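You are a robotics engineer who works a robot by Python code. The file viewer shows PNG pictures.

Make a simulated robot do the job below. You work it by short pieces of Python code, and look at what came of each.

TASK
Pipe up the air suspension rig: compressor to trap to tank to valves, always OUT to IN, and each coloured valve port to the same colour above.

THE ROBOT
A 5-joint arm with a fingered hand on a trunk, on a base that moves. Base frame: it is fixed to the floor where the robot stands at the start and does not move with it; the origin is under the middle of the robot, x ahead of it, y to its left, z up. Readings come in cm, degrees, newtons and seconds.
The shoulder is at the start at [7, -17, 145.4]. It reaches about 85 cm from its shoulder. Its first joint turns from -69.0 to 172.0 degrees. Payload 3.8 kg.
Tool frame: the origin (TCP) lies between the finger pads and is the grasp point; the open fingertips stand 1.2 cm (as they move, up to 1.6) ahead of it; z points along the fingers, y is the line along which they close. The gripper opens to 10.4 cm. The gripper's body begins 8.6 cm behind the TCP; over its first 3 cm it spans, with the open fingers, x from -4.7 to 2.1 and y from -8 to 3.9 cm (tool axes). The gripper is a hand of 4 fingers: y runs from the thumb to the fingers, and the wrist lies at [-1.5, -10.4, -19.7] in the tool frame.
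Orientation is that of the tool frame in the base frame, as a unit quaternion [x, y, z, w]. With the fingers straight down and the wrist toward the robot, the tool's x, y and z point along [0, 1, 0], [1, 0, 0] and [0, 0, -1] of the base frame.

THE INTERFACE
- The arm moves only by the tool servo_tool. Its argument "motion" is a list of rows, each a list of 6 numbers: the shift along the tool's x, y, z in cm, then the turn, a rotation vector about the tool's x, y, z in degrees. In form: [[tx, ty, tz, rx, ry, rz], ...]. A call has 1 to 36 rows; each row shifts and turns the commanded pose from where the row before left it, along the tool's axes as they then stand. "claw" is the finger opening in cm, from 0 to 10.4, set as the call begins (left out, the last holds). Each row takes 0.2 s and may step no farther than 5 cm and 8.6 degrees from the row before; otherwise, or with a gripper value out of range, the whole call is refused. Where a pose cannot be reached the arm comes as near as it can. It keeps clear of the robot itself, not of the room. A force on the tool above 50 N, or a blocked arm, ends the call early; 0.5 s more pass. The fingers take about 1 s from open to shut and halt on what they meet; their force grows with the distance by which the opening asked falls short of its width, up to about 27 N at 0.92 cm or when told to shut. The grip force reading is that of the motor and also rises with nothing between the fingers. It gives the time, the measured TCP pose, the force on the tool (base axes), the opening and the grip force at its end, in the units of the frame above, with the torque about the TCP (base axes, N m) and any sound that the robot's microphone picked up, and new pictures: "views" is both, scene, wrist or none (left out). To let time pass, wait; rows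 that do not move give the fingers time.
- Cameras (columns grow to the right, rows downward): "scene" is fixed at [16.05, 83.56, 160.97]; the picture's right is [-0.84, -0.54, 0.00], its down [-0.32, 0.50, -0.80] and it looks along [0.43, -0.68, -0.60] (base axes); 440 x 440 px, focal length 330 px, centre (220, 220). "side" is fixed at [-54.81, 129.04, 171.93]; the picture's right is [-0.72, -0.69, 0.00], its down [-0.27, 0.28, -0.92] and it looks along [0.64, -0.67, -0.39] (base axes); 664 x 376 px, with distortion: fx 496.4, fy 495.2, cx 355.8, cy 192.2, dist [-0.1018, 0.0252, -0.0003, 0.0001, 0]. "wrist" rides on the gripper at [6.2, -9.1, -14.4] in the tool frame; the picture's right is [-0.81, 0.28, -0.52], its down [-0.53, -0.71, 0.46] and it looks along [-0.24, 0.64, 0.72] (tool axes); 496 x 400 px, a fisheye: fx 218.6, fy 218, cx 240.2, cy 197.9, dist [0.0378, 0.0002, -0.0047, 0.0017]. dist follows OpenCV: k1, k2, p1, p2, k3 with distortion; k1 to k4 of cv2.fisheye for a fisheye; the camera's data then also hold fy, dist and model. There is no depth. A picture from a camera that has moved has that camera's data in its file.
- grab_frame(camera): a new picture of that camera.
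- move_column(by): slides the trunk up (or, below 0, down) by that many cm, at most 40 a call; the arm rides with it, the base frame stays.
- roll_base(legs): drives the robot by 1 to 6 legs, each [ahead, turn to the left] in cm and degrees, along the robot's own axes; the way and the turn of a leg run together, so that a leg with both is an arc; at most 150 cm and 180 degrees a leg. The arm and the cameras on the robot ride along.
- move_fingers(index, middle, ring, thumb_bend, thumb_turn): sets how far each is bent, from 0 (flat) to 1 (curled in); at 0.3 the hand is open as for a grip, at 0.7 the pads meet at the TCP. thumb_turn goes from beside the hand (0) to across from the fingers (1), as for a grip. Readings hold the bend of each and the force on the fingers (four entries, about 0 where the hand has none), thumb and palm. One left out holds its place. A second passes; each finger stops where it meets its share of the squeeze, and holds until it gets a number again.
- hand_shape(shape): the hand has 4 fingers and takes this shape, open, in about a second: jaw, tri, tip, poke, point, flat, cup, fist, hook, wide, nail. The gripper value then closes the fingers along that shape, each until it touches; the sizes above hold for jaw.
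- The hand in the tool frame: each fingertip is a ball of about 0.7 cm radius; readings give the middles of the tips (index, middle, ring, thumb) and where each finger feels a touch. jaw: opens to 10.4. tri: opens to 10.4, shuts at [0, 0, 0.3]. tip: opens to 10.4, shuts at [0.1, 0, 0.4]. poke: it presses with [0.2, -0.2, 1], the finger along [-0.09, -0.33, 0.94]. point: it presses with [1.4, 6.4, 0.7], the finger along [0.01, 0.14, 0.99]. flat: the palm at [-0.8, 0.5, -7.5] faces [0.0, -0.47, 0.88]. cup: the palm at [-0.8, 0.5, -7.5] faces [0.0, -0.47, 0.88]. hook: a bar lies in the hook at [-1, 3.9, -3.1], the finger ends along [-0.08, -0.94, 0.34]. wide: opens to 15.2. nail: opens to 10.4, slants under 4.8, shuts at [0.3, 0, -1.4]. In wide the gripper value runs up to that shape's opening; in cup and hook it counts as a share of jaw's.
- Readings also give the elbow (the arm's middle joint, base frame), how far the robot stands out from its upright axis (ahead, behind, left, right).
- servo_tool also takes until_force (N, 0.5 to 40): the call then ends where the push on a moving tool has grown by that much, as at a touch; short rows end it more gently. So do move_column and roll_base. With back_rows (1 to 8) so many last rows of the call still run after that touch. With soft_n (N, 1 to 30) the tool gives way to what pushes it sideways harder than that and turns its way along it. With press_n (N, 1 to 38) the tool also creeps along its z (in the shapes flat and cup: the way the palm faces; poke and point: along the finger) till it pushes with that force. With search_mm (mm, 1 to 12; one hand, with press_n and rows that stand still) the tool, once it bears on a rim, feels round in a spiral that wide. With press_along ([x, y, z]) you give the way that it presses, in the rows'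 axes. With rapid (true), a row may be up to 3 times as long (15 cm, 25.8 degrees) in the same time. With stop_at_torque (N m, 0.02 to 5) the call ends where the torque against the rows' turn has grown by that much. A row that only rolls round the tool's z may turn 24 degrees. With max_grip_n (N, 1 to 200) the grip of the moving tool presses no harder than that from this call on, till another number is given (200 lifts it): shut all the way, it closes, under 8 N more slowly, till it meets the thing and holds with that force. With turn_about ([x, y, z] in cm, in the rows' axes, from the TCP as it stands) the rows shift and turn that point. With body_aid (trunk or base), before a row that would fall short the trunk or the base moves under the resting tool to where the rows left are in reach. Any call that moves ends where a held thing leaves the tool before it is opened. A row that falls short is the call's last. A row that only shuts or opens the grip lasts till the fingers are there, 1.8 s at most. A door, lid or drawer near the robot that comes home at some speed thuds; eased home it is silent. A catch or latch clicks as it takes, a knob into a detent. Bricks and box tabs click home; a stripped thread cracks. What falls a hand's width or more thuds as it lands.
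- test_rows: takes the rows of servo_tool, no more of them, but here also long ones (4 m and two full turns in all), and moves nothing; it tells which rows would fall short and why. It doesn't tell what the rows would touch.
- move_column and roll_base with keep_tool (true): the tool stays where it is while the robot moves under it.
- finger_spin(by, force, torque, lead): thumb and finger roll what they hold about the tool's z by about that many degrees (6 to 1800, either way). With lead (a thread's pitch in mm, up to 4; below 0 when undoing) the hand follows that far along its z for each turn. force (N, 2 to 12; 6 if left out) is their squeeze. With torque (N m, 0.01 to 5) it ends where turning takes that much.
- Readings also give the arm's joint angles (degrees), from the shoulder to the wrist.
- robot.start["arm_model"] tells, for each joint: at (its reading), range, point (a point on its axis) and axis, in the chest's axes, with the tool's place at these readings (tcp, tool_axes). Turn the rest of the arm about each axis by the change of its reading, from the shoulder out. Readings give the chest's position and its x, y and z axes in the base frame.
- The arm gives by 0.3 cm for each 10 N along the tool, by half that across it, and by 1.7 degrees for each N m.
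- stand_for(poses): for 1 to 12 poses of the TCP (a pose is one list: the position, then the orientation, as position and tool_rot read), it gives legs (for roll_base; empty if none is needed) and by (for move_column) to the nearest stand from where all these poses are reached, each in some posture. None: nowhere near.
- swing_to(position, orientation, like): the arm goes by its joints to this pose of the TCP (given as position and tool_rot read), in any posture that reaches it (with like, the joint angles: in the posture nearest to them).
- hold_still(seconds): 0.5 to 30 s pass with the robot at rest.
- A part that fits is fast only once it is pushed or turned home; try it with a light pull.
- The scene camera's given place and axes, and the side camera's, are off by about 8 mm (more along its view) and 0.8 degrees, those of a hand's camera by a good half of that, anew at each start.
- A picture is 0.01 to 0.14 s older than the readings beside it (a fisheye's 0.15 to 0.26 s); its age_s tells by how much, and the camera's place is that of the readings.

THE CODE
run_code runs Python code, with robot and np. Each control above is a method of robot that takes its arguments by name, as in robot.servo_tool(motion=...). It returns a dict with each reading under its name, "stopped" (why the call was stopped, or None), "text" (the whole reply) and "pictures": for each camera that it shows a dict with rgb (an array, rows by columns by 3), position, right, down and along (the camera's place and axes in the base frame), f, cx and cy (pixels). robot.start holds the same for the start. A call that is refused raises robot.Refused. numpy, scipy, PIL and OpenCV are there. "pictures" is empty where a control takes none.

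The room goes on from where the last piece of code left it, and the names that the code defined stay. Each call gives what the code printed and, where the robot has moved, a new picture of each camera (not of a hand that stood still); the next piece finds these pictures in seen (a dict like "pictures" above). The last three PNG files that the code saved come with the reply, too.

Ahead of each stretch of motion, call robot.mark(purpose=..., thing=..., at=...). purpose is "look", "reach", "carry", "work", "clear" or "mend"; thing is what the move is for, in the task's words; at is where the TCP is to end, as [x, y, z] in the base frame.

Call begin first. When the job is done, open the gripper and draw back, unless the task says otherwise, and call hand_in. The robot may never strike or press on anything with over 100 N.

Request:
begin()

```text
The code runs in /workdir/runs/start0.
time_s: 0.0
position: [55.23, -46.71, 115.3]
tool_rot: [0.707, 0.707, 0.001, 0.0]
force: [0.2, -0.1, 0.0]
wrist_torque: [0.0, -0.01, 0.0]
grip_width: 10.36
grasp_force: 0.0
shape: jaw
bend: [0.3, 0.3, 0.3, 0.3, 0.97]
finger forces: [0.0, 0.0, 0.0, 0.0, 0.0, 0.0]
fingertips: [[0.6, 5.82, 0.26], [-1.11, 5.96, 0.33], [-2.8, 5.87, -0.04], [-0.06, -5.9, 0.14]]
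joint angles: [-53.0, 127.4, 0.0, 85.4, 0.0, 4.6, 127.4]
elbow: [25.54, -43.87, 155.6]
trunk travel left (down, up): [-90.7, 3.3]
robot x, y, heading: [-0.08, 0.17, -0.0]
stands out: [62.7, 27.2, 30.9, 53.4]
chest position: [0.05, -0.03, 145.42]
chest axes: [[1.0, 0.0, -0.0001], [0.0, 1.0, 0.0003], [0.0001, -0.0003, 1.0]]
at 0 s; pictures: scene, wrist, side
```

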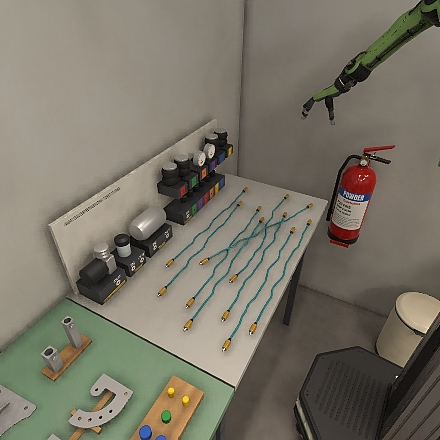

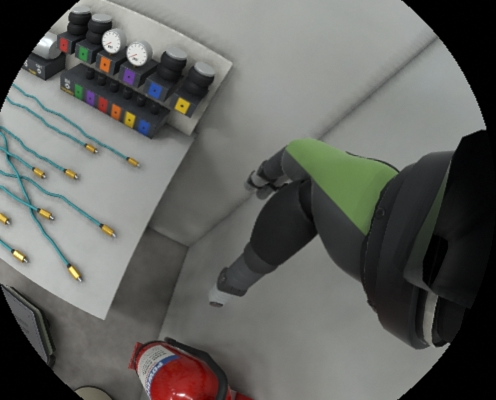

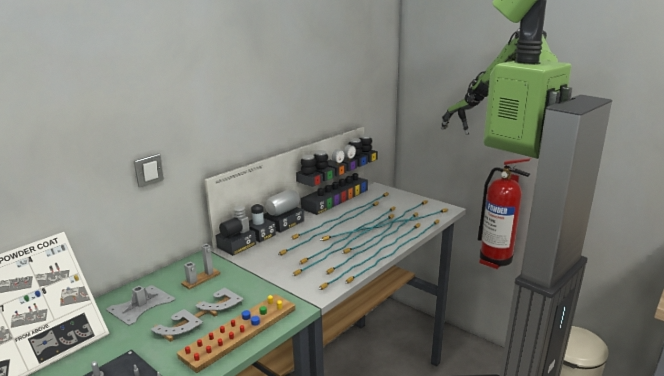

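```python
import numpy as np, cv2, json
from PIL import Image
print(robot.start.keys())
for k,v in robot.start.items():
    if k not in('pictures','text'): print(k, v)
for c,p in robot.start['pictures'].items():
    print(c,{k:(v if k!='rgb' else v.shape) for k,v in p.items()})
def up(img,box,s,name):
    x0,y0,x1,y1=box
    im=Image.fromarray(img[y0:y1,x0:x1]).resize(((x1-x0)*s,(y1-y0)*s),Image.BICUBIC)
    im.save(name)
P=robot.start['pictures']
up(P['scene']['rgb'],(40,100,340,380),4,'a.png')
up(P['side']['rgb'],(190,110,480,320),4,'b.png')
up(P['wrist']['rgb'],(0,0,250,330),4,'c.png')
```

```text
dict_keys(['stopped', 'text', 'time_s', 'position', 'tool_rot', 'force', 'wrist_torque', 'grip_width', 'grasp_force', 'shape', 'bend', 'finger forces', 'fingertips', 'joint angles', 'elbow', 'trunk travel left (down, up)', 'robot x, y, heading', 'stands out', 'chest position', 'chest axes', 'pictures', 'arm_model'])
stopped None
time_s 0.0
position [55.23, -46.71, 115.3]
tool_rot [0.707, 0.707, 0.001, 0.0]
force [0.2, -0.1, 0.0]
wrist_torque [0.0, -0.01, 0.0]
grip_width 10.36
grasp_force 0.0
shape jaw
bend [0.3, 0.3, 0.3, 0.3, 0.97]
finger forces [0.0, 0.0, 0.0, 0.0, 0.0, 0.0]
fingertips [[0.6, 5.82, 0.26], [-1.11, 5.96, 0.33], [-2.8, 5.87, -0.04], [-0.06, -5.9, 0.14]]
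joint angles [-53.0, 127.4, 0.0, 85.4, 0.0, 4.6, 127.4]
elbow [25.54, -43.87, 155.6]
trunk travel left (down, up) [-90.7, 3.3]
robot x, y, heading [-0.08, 0.17, -0.0]
stands out [62.7, 27.2, 30.9, 53.4]
chest position [0.05, -0.03, 145.42]
chest axes [[1.0, 0.0, -0.0001], [0.0, 1.0, 0.0003], [0.0001, -0.0003, 1.0]]
arm_model {'at': [-53.0, 127.45, 0.0, 85.37, 0.0, 4.64, 127.44], 'range': [[-66.0, 170.0], [-23.0, 147.0], [0.0, 0.0], [2.0, 144.0], [0.0, 0.0], [-115.0, 115.0], [-172.0, 172.0]], 'point': [[6.99, -10.0, 0.01], [6.99, -16.92, 0.01], [11.94, -25.0, 3.74], [25.26, -43.87, 10.08], [32.35, -46.8, 4.4], [44.67, -48.04, -10.37], [47.98, -48.04, -14.77]], 'axis': [[0.0, -1.0, 0.0003], [-0.6019, 0.0002, 0.7986], [0.0, 0.0, 0.0], [0.634, 0.6082, 0.4777], [0.0, 0.0, 0.0], [0.634, 0.6082, 0.4777], [0.6019, -0.0002, -0.7986]], 'slides': [False, False, False, False, False, False, False], 'tcp': [55.12, -46.54, -30.1], 'tool_axes': [[-0.0001, 1.0, -0.0003], [1.0, 0.0001, 0.0001], [0.0001, -0.0003, -1.0]]}
scene {'position': array([ 16.05,  83.56, 160.97]), 'right': array([-0.8415, -0.5402,  0.    ]), 'down': array([-0.3217,  0.5011, -0.8034]), 'along': array([ 0.434 , -0.676 , -0.5955]), 'f': 330.1, 'cx': 220.0, 'cy': 220.0, 'age_s': 0.071, 'rgb': (440, 440, 3)}
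wrist {'position': array([ 46.12, -40.47, 129.79]), 'right': array([ 0.2766, -0.8094,  0.5181]), 'down': array([-0.7131, -0.5343, -0.4541]), 'along': array([ 0.6443, -0.2438, -0.7249]), 'f': 218.6, 'cx': 240.2, 'cy': 197.9, 'fy': 218.0, 'dist': array([ 0.0378,  0.0002, -0.0047,  0.0017]), 'model': 'fisheye', 'age_s': 0.246, 'rgb': (400, 496, 3)}
side {'position': array([-54.81, 129.04, 171.93]), 'right': array([-0.7222, -0.6916,  0.    ]), 'down': array([-0.2675,  0.2793, -0.9222]), 'along': array([ 0.6378, -0.6661, -0.3867]), 'f': 496.4, 'cx': 355.8, 'cy': 192.2, 'fy': 495.2, 'dist': array([-1.018e-01,  2.520e-02, -3.000e-04,  1.000e-04,  0.000e+00]), 'model': 'radial', 'age_s': 0.066, 'rgb': (376, 664, 3)}
at 0 s; pictures: a.png, b.png, c.png
```

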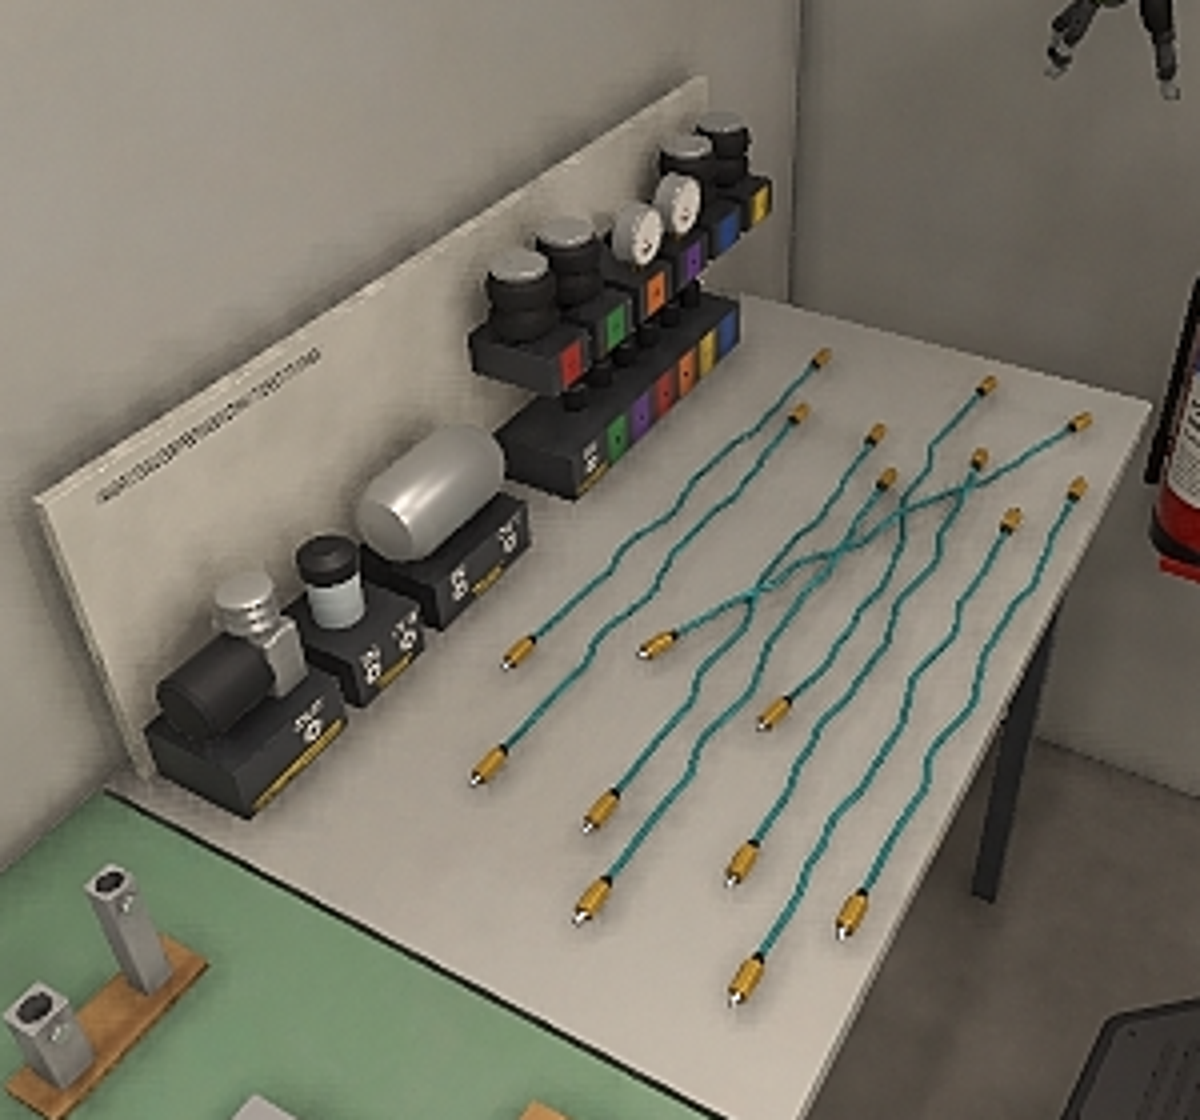

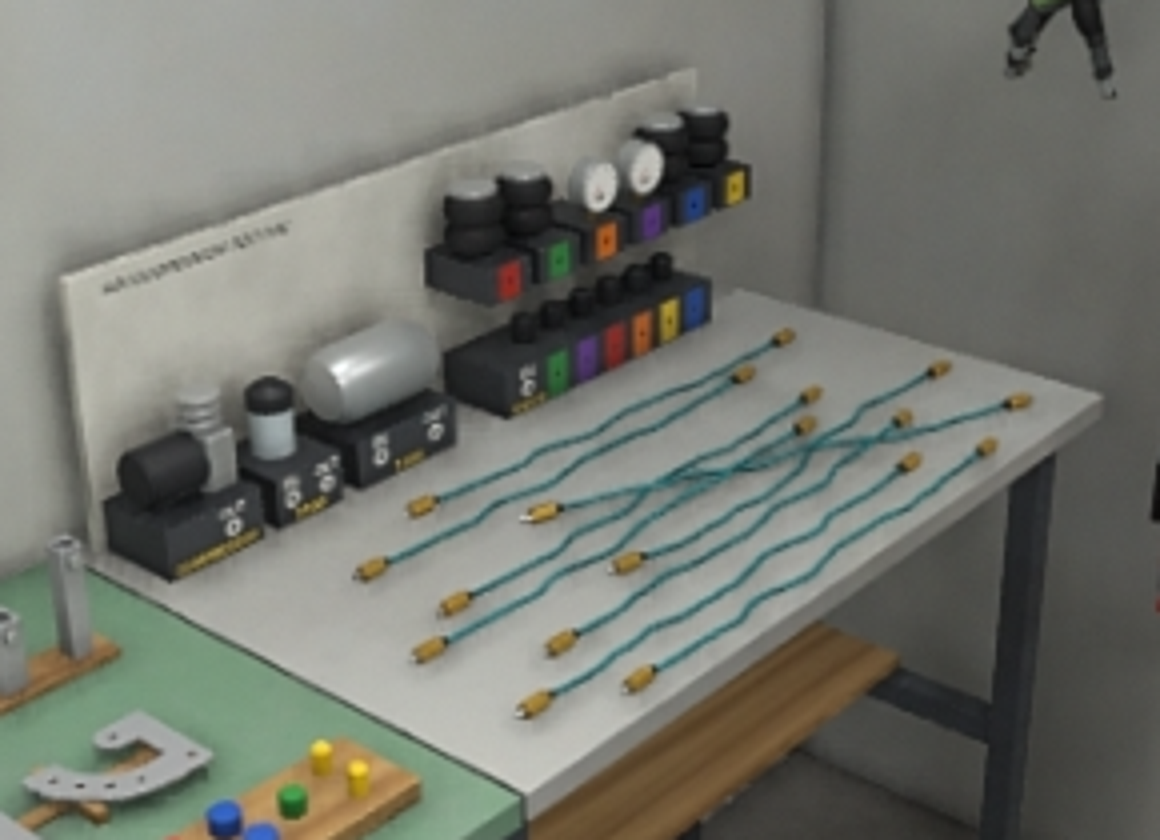

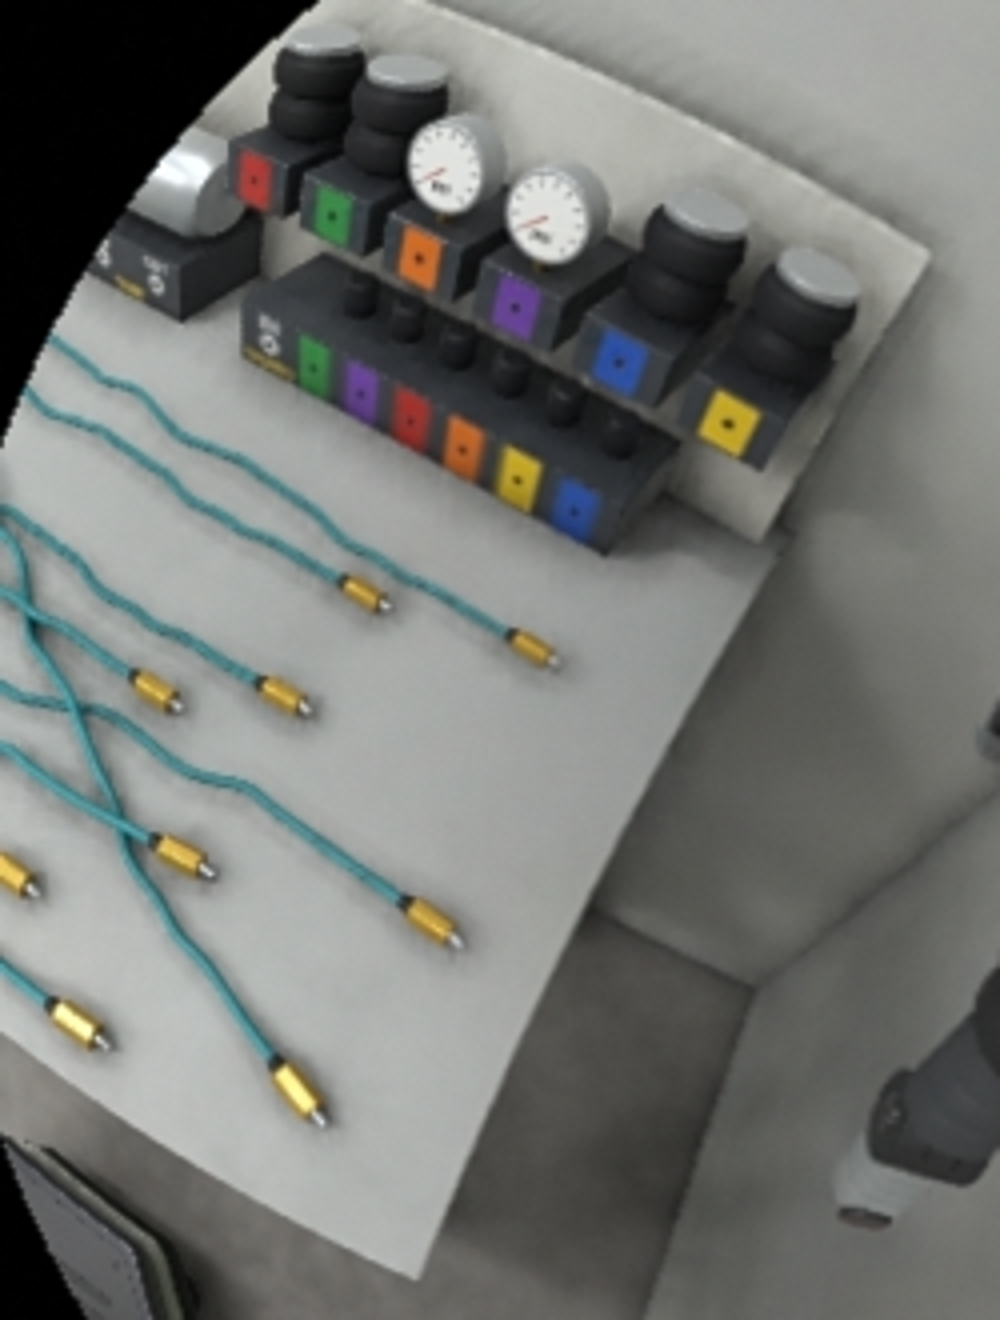

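```python
import time
from scipy.spatial.transform import Rotation as R
from scipy.optimize import least_squares
def avg(cam,n=8):
    fs=[robot.grab_frame(camera=cam) for i in range(n)]
    ps=[f['pictures'][cam] for f in fs]
    p=dict(ps[-1]); p['rgb']=np.clip(np.mean([q['rgb'].astype(float) for q in ps],0)+.5,0,255).astype(np.uint8)
    return p
S0=avg('scene',12); D0=avg('side',12); W0=avg('wrist',12)
def ray(p,uv):
    u,v=uv; f=p['f']; fy=p.get('fy',f)
    K=np.array([[f,0,p['cx']],[0,fy,p['cy']],[0,0,1.]])
    m=p.get('model')
    if m=='fisheye':
        x,y=(u-p['cx'])/f,(v-p['cy'])/fy; td=np.hypot(x,y); th=td; k=p['dist']
        for i in range(20): th=td/(1+k[0]*th**2+k[1]*th**4+k[2]*th**6+k[3]*th**8)
        d=np.array([np.sin(th)*x/max(td,1e-9),np.sin(th)*y/max(td,1e-9),np.cos(th)])
    elif m=='radial':
        x,y=cv2.undistortPoints(np.array([[[u,v]]],float),K,np.array(p['dist'],float))[0,0]; d=np.array([x,y,1])
    else: d=np.array([(u-p['cx'])/f,(v-p['cy'])/fy,1])
    d=d[0]*np.array(p['right'])+d[1]*np.array(p['down'])+d[2]*np.array(p['along'])
    return np.array(p['position'],float),d/np.linalg.norm(d)
def proj(p,X):
    X=np.array(X,float); one=X.ndim==1; X=np.atleast_2d(X)
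    c=(X-p['position'])@np.array([p['right'],p['down'],p['along']]).T
    f=p['f']; fy=p.get('fy',f); m=p.get('model')
    if m=='fisheye':
        r=np.hypot(c[:,0],c[:,1]); th=np.arctan2(r,c[:,2]); k=p['dist']
        td=th*(1+k[0]*th**2+k[1]*th**4+k[2]*th**6+k[3]*th**8)
        x=c[:,0]/np.maximum(r,1e-9)*td; y=c[:,1]/np.maximum(r,1e-9)*td
    else:
        x=c[:,0]/c[:,2]; y=c[:,1]/c[:,2]
        if m=='radial':
            k1,k2,p1,p2,k3=p['dist']; r2=x*x+y*y; s=1+k1*r2+k2*r2*r2+k3*r2**3
            x,y=x*s+2*p1*x*y+p2*(r2+2*x*x), y*s+p1*(r2+2*y*y)+2*p2*x*y
    o=np.stack([f*x+p['cx'],fy*y+p['cy']],1)
    return o[0] if one else o
def tri(obs):
    A=np.zeros((3,3));b=np.zeros(3);rs=[ray(p,uv) for p,uv in obs]
    for o,d in rs:
        M=np.eye(3)-np.outer(d,d);A+=M;b+=M@o
    X=np.linalg.solve(A,b)
    return X,[float(np.linalg.norm(np.cross(X-o,d))) for o,d in rs]
def onplane(p,uv,ax,val):
    o,d=ray(p,uv); return o+d*(val-o[ax])/d[ax]
def crop(p,box,s,name,grid=10,marks=None,gain=1.0):
    x0,y0,x1,y1=box
    img=p['rgb'] if isinstance(p,dict) else p
    c=np.zeros((y1-y0,x1-x0,3),np.uint8)
    H,W=img.shape[:2]
    c[max(0,-y0):min(y1,H)-y0,max(0,-x0):min(x1,W)-x0]=img[max(y0,0):y1,max(x0,0):x1]
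    im=cv2.resize(c,None,fx=s,fy=s,interpolation=cv2.INTER_CUBIC)
    if gain!=1: im=(255*(im/255.)**(1/gain)).astype(np.uint8)
    im=np.ascontiguousarray(im)
    if grid:
        for x in range((x0//grid+1)*grid,x1,grid):
            X=int((x-x0+.5)*s); cv2.line(im,(X,0),(X,8),(255,255,0),1); cv2.putText(im,str(x),(X-12,20),0,0.38,(255,255,0),1)
        for y in range((y0//grid+1)*grid,y1,grid):
            Y=int((y-y0+.5)*s); cv2.line(im,(0,Y),(8,Y),(255,255,0),1); cv2.putText(im,str(y),(10,Y+4),0,0.38,(255,255,0),1)
    if marks is not None:
        for u,v in np.atleast_2d(marks):
            cv2.drawMarker(im,(int((u-x0+.5)*s),int((v-y0+.5)*s)),(255,0,255),cv2.MARKER_CROSS,7,1)
    if name: Image.fromarray(im).save(name)
    return im
crop(S0,(70,120,250,310),6,'a.png'); crop(D0,(210,130,390,260),7,'b.png'); crop(W0,(10,0,230,180),6,'c.png')
print(robot.grab_frame(camera='scene')['text'])
```

```text
taken
at 0 s; pictures: a.png, b.png, c.png
```

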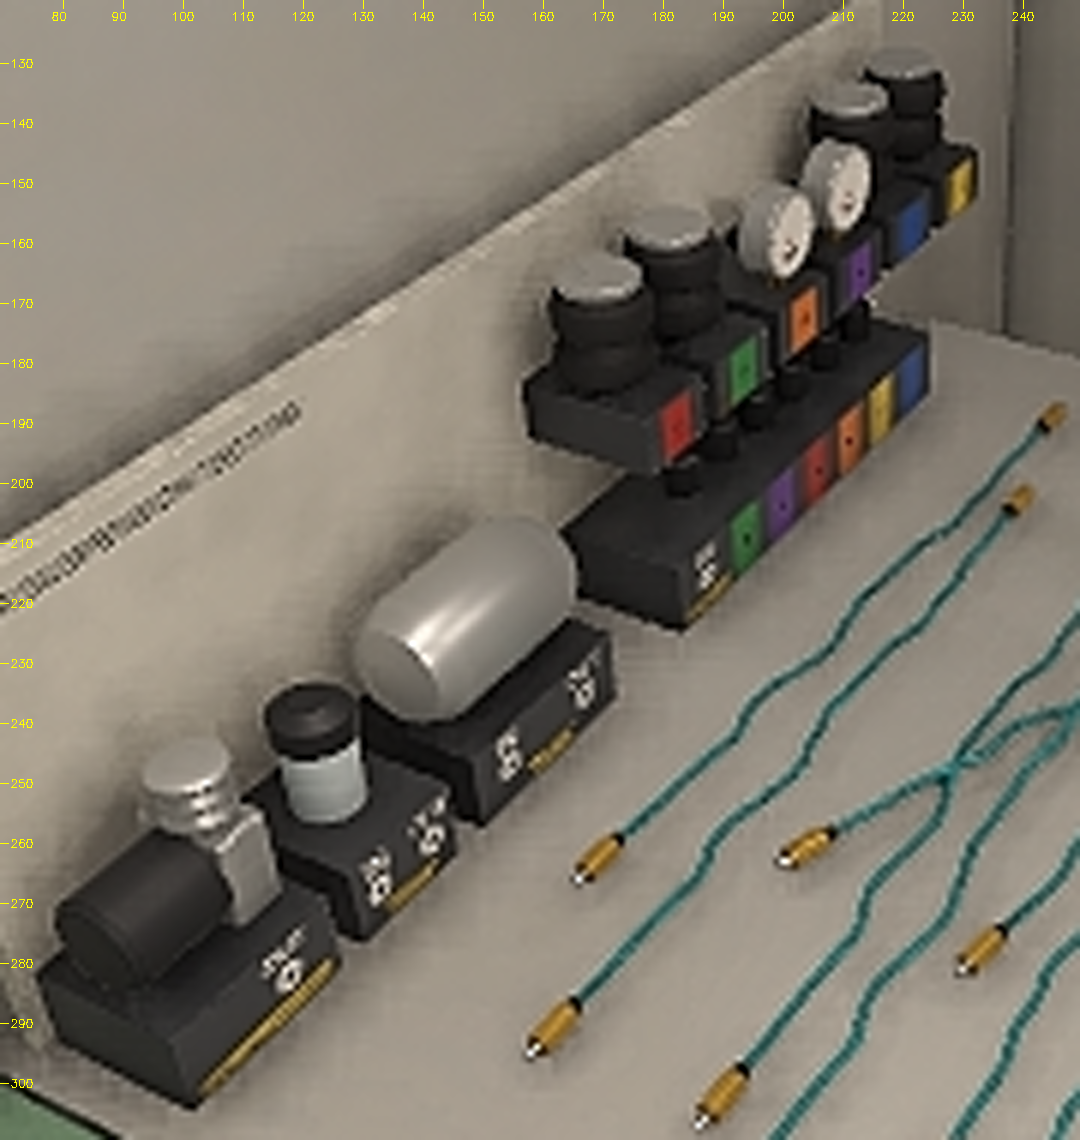

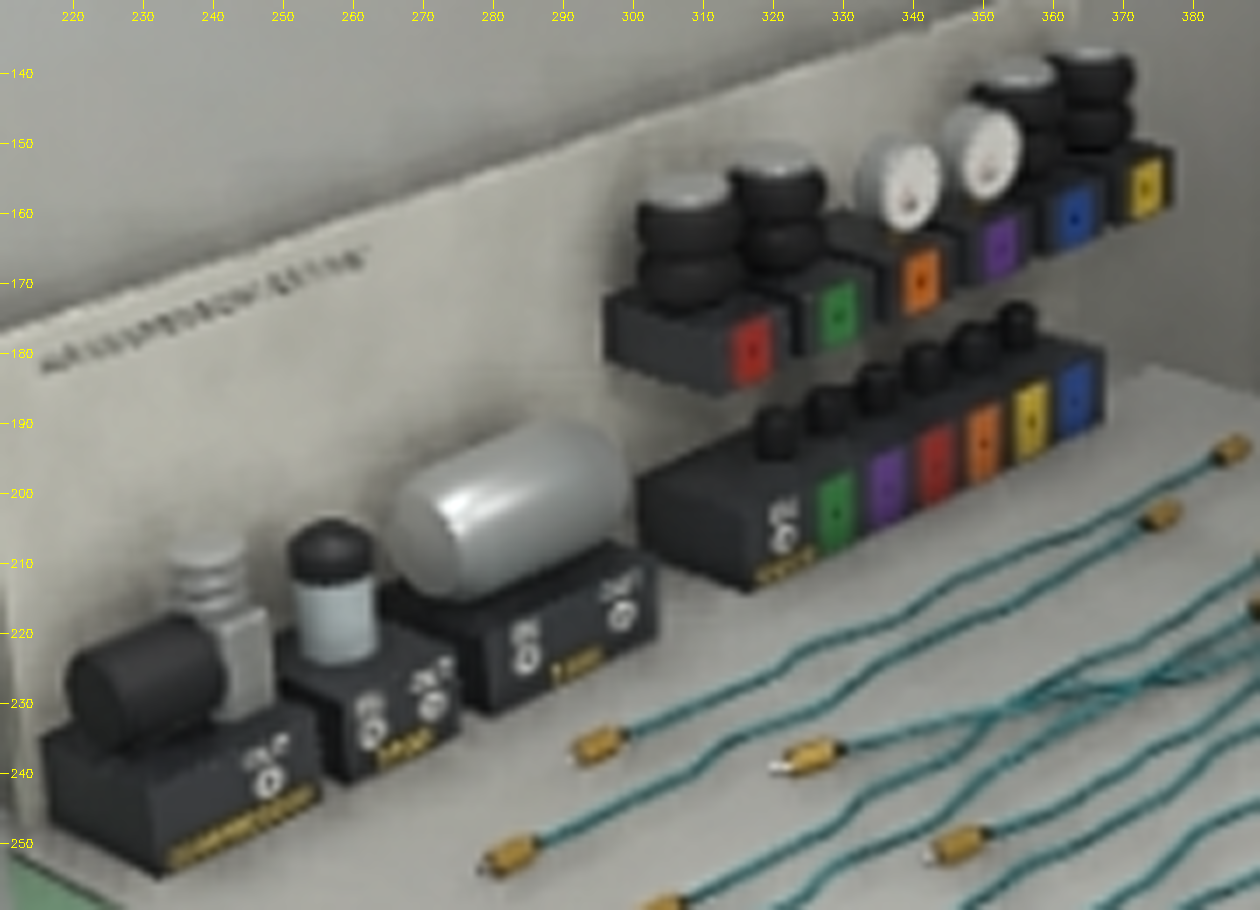

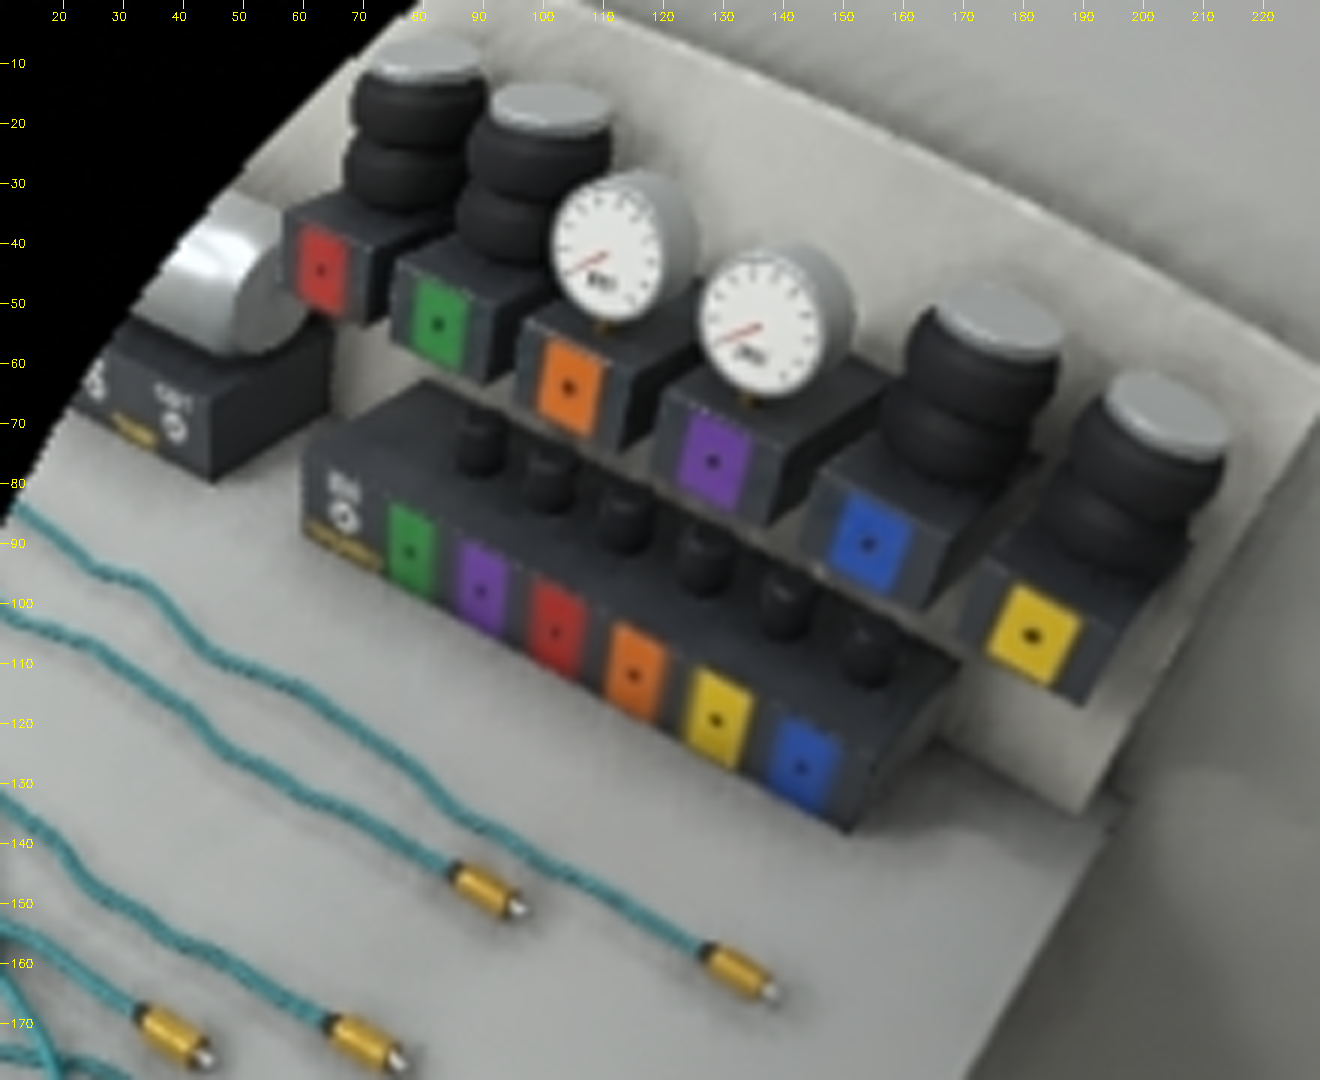

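```python
crop(S0,(145,170,335,365),6,'a.png'); crop(D0,(270,180,470,300),6,'b.png'); crop(W0,(0,130,170,330),6,'c.png')
```

```text
at 0 s; pictures: a.png, b.png, c.png
```

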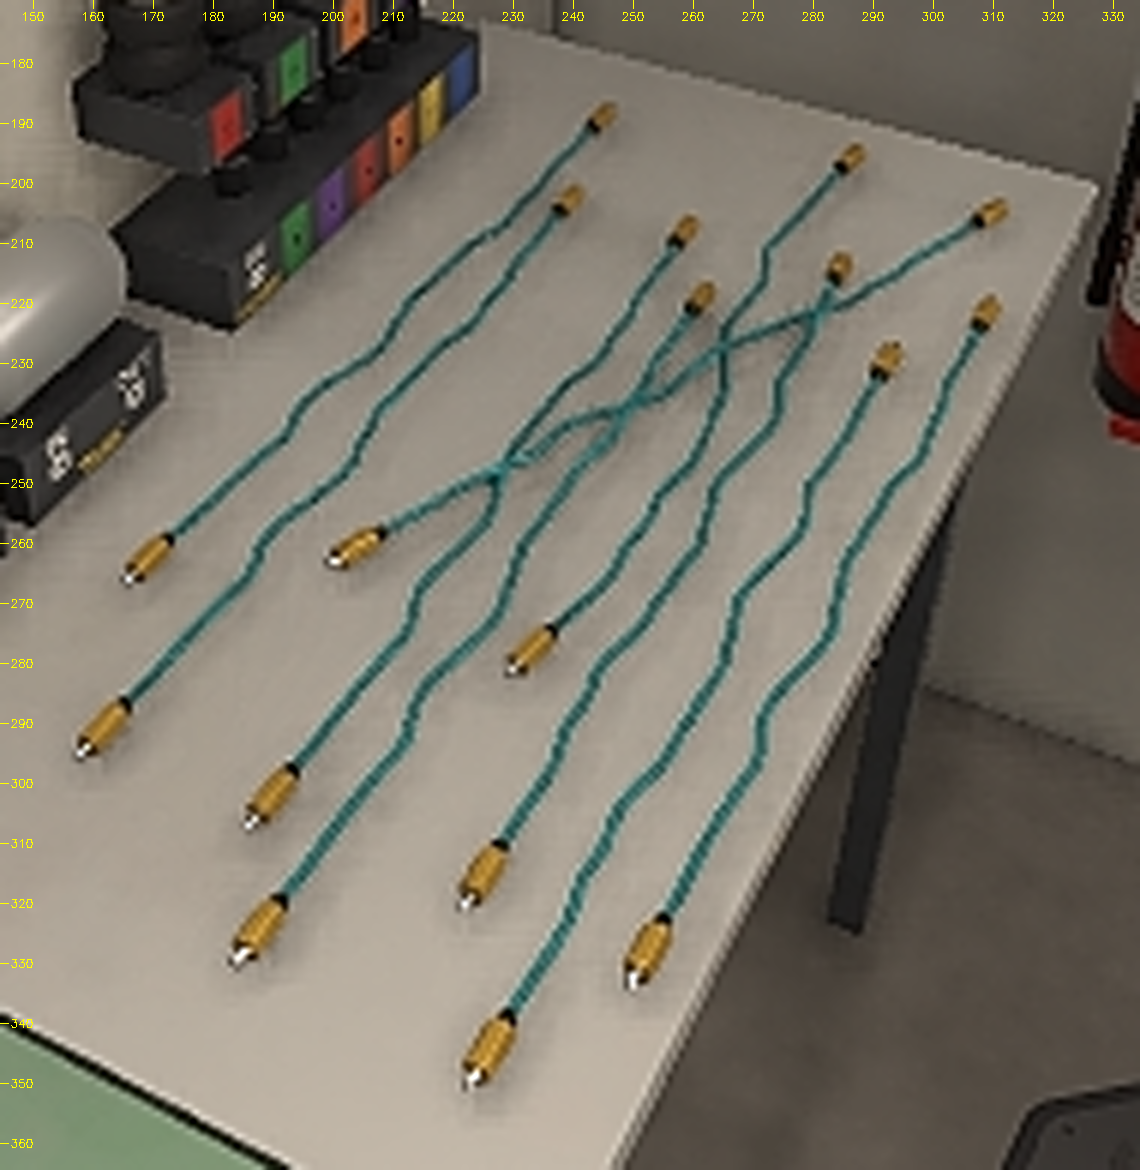

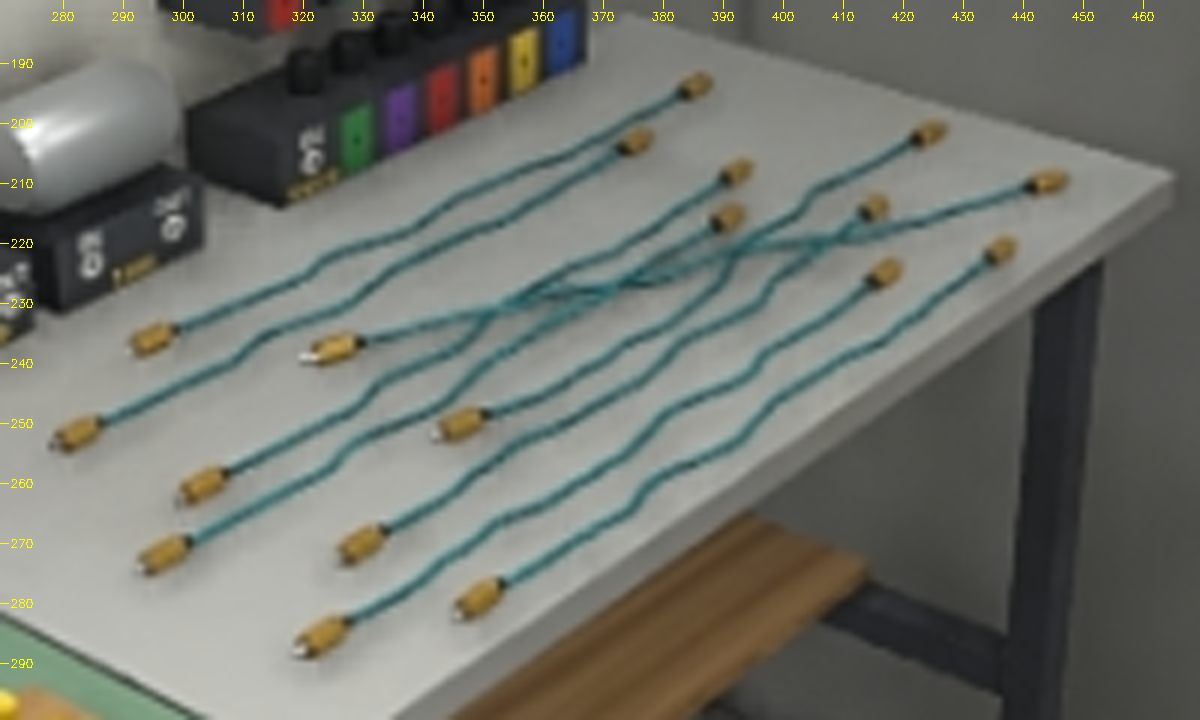

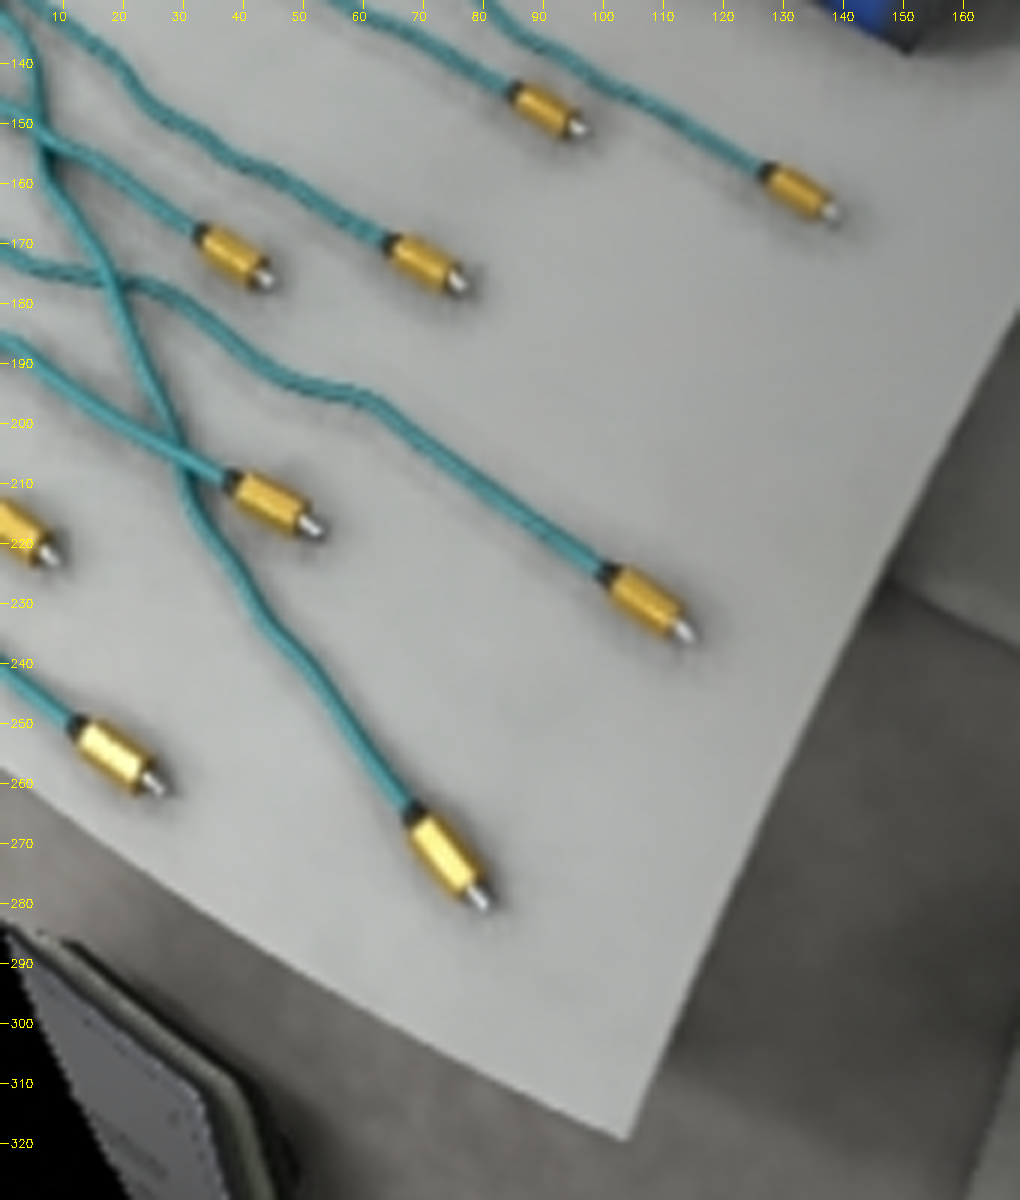

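```python
def px(box,s,XY): return np.array([box[0]+XY[0]/s-.5, box[1]+XY[1]/s-.5])
names=['Ured','Ugreen','Uorange','Upurple','Ublue','Uyellow','Vin','Vgreen','Vpurple','Vred','Vorange','Vyellow','Vblue','Cout','Tin','Tout','Kin','Kout']
sS=[(678,428),(744,371),(804,319),(860,270),(912,227),(960,185),(708,574),(747,538),(783,505),(816,471),(849,440),(880,410),(911,380),(289,977),(381,889),(433,839),(510,765),(583,692)]
sD=[(752,351),(839,315),(921,281),(1000,249),(1074,218),(1146,188),(783,538),(836,512),(887,488),(936,465),(984,442),(1030,421),(1075,399),(269,783),(373,733),(432,706),(527,660),(623,615)]
sW=[(321,270),(438,324),(570,387),(712,461),(868,543),(1032,635),(345,517),(410,551),(481,591),(555,631),(634,674),(716,719),(801,767),None,None,None,None,(174,427)]
OBS={}
for n,a,b,c in zip(names,sS,sD,sW):
    OBS[n]={'S':px((70,120),6,a),'D':px((210,130),7,b)}
    if c: OBS[n]['W']=px((10,0),6,c)
# hose ends: L = left (+y) end, R = right (-y) end
hS={'1L':(148,558),'1R':(603,117),'2L':(105,727),'2R':(569,199),'3L':(272,794),'3R':(684,230),'4L':(260,927),'4R':(701,296),'5L':(357,546),'5R':(991,212),'6L':(533,647),'6R':(851,158),'7L':(483,872),'7R':(840,267),'8L':(490,1047),'8R':(888,358),'9L':(648,949),'9R':(986,312)}
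hD={'1L':(153,339),'1R':(696,86),'2L':(78,433),'2R':(635,141),'3L':(203,484),'3R':(736,172),'4L':(165,554),'4R':(727,217),'5L':(335,349),'5R':(1048,182),'6L':(461,424),'6R':(929,133),'7L':(361,544),'7R':(873,208),'8L':(323,636),'8R':(884,272),'9L':(479,597),'9R':(1000,250)}
hW={'1R':(799,192),'2R':(546,110),'3R':(424,262),'4R':(232,256),'5R':(446,856),'6R':(645,602),'7R':(271,503),'9R':(114,755)}
for n in hS:
    OBS[n]={'S':px((145,170),6,hS[n]),'D':px((270,180),6,hD[n])}
    if n in hW: OBS[n]['W']=px((0,130),6,hW[n])
OBS['corner']={'S':px((145,170),6,(1099,186)),'D':px((270,180),6,(1174,174)),'W':px((0,130),6,(627,1140))}
CAM={'S':S0,'D':D0,'W':W0}
def adj(p,e):
    q=dict(p); r=R.from_rotvec(np.radians(e[3:6]))
    q['position']=np.array(p['position'])+e[:3]
    for k in('right','down','along'): q[k]=r.apply(p[k])
    return q
keys=list(OBS)
X0=np.array([tri([(CAM[c],uv) for c,uv in OBS[k].items()])[0] for k in keys])
def res(v):
    cs={c:adj(CAM[c],v[6*i:6*i+6]) for i,c in enumerate('SDW')}
    X=v[20:].reshape(-1,3); r=[]
    for k,x in zip(keys,X):
        for c,uv in OBS[k].items(): r+=list((proj(cs[c],x)-uv)/0.3)
        if k[0].isdigit(): r.append((x[2]-v[18])/0.05)
        if k[0] in 'VCTK': r.append((x[2]-v[19])/0.05)
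    r+=list(v[0:3]/.6)+list(v[3:6]/.5)+list(v[6:9]/.6)+list(v[9:12]/.5)+list(v[12:15]/.3)+list(v[15:18]/.3)
    return np.array(r)
sol=least_squares(res,np.r_[np.zeros(18),X0[18:36,2].mean(),X0[6:18,2].mean(),X0.ravel()])
np.set_printoptions(precision=2,suppress=True,linewidth=170)
print(sol.x[:18].reshape(3,6),sol.x[18:20],np.sqrt(np.mean(sol.fun**2)))
PT={k:x for k,x in zip(keys,sol.x[20:].reshape(-1,3))}
for k,x in zip(keys,X0): print(k,PT[k],x)
eS,eD,eW=sol.x[:18].reshape(3,6)
```

```text
[[ 1.08  0.45  0.64  0.15  0.51  0.81]
 [-0.15 -0.17 -0.79 -0.09  0.23  0.28]
 [-0.23 -0.07  0.04  0.03 -0.1   0.07]] [84.89 86.71] 0.37811436020756506
Ured [83.49  7.47 99.13] [82.65  6.46 99.79]
Ugreen [84.19  0.05 99.15] [83.2  -0.89 99.89]
Uorange [84.94 -7.36 99.16] [83.78 -8.21 99.98]
Upurple [ 85.55 -14.75  99.2 ] [ 84.23 -15.46 100.13]
Ublue [ 86.26 -22.14  99.22] [ 84.71 -22.65 100.26]
Uyellow [ 86.92 -29.6   99.26] [ 85.14 -29.86 100.45]
Vin [83.79  5.18 86.7 ] [82.94  4.29 87.5 ]
Vgreen [84.16  0.63 86.73] [83.18 -0.21 87.66]
Vpurple [84.57 -3.98 86.71] [83.53 -4.77 87.64]
Vred [85.02 -8.53 86.71] [83.89 -9.25 87.72]
Vorange [ 85.46 -13.14  86.71] [ 84.21 -13.79  87.79]
Vyellow [ 85.9  -17.73  86.71] [ 84.56 -18.28  87.83]
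Vblue [ 86.31 -22.38  86.72] [ 84.83 -22.81  87.96]
Cout [80.05 43.97 86.71] [76.92 44.72 89.69]
Tin [80.71 36.98 86.71] [77.04 38.27 90.09]
Tout [81.11 32.77 86.71] [77.36 34.23 90.09]
Kin [81.77 25.91 86.71] [77.46 27.99 90.51]
Kout [82.55 18.56 86.69] [81.93 17.55 87.33]
1L [74.06 27.46 84.89] [70.36 29.3  88.46]
1R [ 76.52 -26.48  84.89] [ 75.16 -26.8   86.08]
2L [68.03 37.93 84.89] [64.95 39.22 88.16]
2R [ 72.96 -15.81  84.88] [ 71.93 -16.36  85.86]
3L [58.49 36.59 84.89] [55.79 37.94 88.03]
3R [ 64.55 -16.92  84.88] [ 63.64 -17.42  85.75]
4L [54.31 42.88 84.89] [52.   43.88 87.78]
4R [ 60.05 -10.74  84.91] [ 59.29 -11.3   85.75]
5L [65.1  20.36 84.89] [61.57 22.67 88.53]
5R [ 48.09 -30.79  84.87] [ 47.25 -30.97  85.57]
6L [53.04 21.42 84.89] [50.21 23.56 88.2 ]
6R [ 58.95 -31.69  84.88] [ 57.93 -31.87  85.84]
7L [47.52 34.72 84.89] [45.26 36.13 87.85]
7R [ 53.99 -18.8   84.9 ] [ 53.19 -19.2   85.71]
8L [42.37 42.2  84.89] [40.53 43.24 87.58]
8R [ 47.46 -11.64  84.89] [44.22 -7.74 88.54]
9L [39.11 34.08 84.9 ] [37.13 35.59 87.85]
9R [ 44.1  -19.64  84.88] [ 43.41 -19.91  85.49]
corner [ 43.41 -39.92  83.79] [ 42.56 -39.92  84.52]
at 0 s; pictures: none, as the robot has not moved
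```

```python
AM=robot.start['arm_model']
JI=[0,1,3,5,6]
Q0=np.array(AM['at'])[JI]; QR=np.array(AM['range'])[JI]
JP=np.array(AM['point'])[JI]; JA=np.array(AM['axis'])[JI]; JA/=np.linalg.norm(JA,axis=1)[:,None]
T0p=np.array(AM['tcp']); T0R=R.from_matrix(np.array(AM['tool_axes']).T).as_matrix()
def rot(a,deg):
    t=np.radians(deg); K=np.array([[0,-a[2],a[1]],[a[2],0,-a[0]],[-a[1],a[0],0]])
    return np.eye(3)+np.sin(t)*K+(1-np.cos(t))*K@K
EX,EY,EZ=np.eye(3)
def fk(q,base=(0,0,0),h=145.42,full=False):
    Rm=rot(EZ,base[2]); t=np.array([base[0],base[1],h],float); pts=[]
    for i in range(5):
        pts.append(Rm@JP[i]+t)
        r=rot(JA[i],q[i]-Q0[i]); t=t+Rm@(JP[i]-r@JP[i]); Rm=Rm@r
    if full: return Rm@T0p+t,Rm@T0R,pts
    return Rm@T0p+t,Rm@T0R
print(fk(Q0,full=True))
for q in ([0,0,2,0,0],[0,0,90,0,0],[0,90,90,0,0]):
    p,Rm,pts=fk(q,full=True); print(q,p,np.array(pts)); print(Rm)
S1=adj(S0,eS); D1=adj(D0,eD)
crop(S0,(260,250,440,440),5,'a.png',gain=1.6); crop(D0,(400,0,664,376),3,'b.png',grid=20,gain=1.3); crop(S0,(290,0,440,140),7,'c.png',gain=1.4)
```

```text
(array([ 55.12, -46.54, 115.32]), array([[-0.,  1.,  0.],
       [ 1.,  0., -0.],
       [-0.,  0., -1.]]), [array([  6.99, -10.  , 145.43]), array([  6.99, -16.92, 145.43]), array([ 25.26, -43.87, 155.5 ]), array([ 44.67, -48.04, 135.05]), array([ 47.98, -48.04, 130.65])])
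[0, 0, 2, 0, 0] [  5.23 -15.44  60.89] [[  6.99 -10.   145.43]
 [  6.99 -16.92 145.43]
 [  9.95 -16.93 111.48]
 [  7.98 -16.94  83.05]
 [  8.18 -16.94  77.54]]
[[ 0.    0.82 -0.57]
 [ 1.   -0.   -0.  ]
 [-0.   -0.57 -0.82]]
[0, 0, 90, 0, 0] [ 60.35 -15.42 104.99] [[  6.99 -10.   145.43]
 [  6.99 -16.92 145.43]
 [  9.95 -16.93 111.48]
 [ 38.3  -16.93 108.51]
 [ 43.81 -16.93 108.52]]
[[-0.   0.6  0.8]
 [ 1.   0.  -0. ]
 [-0.   0.8 -0.6]]
[0, 90, 90, 0, 0] [ 60.34 -57.36 143.94] [[  6.99 -10.   145.43]
 [  6.99 -16.92 145.43]
 [  9.95 -50.87 145.44]
 [ 38.3  -53.84 145.45]
 [ 43.81 -53.84 145.44]]
[[ 0.   0.6  0.8]
 [-0.   0.8 -0.6]
 [-1.  -0.   0. ]]
at 0 s; pictures: a.png, b.png, c.png
```

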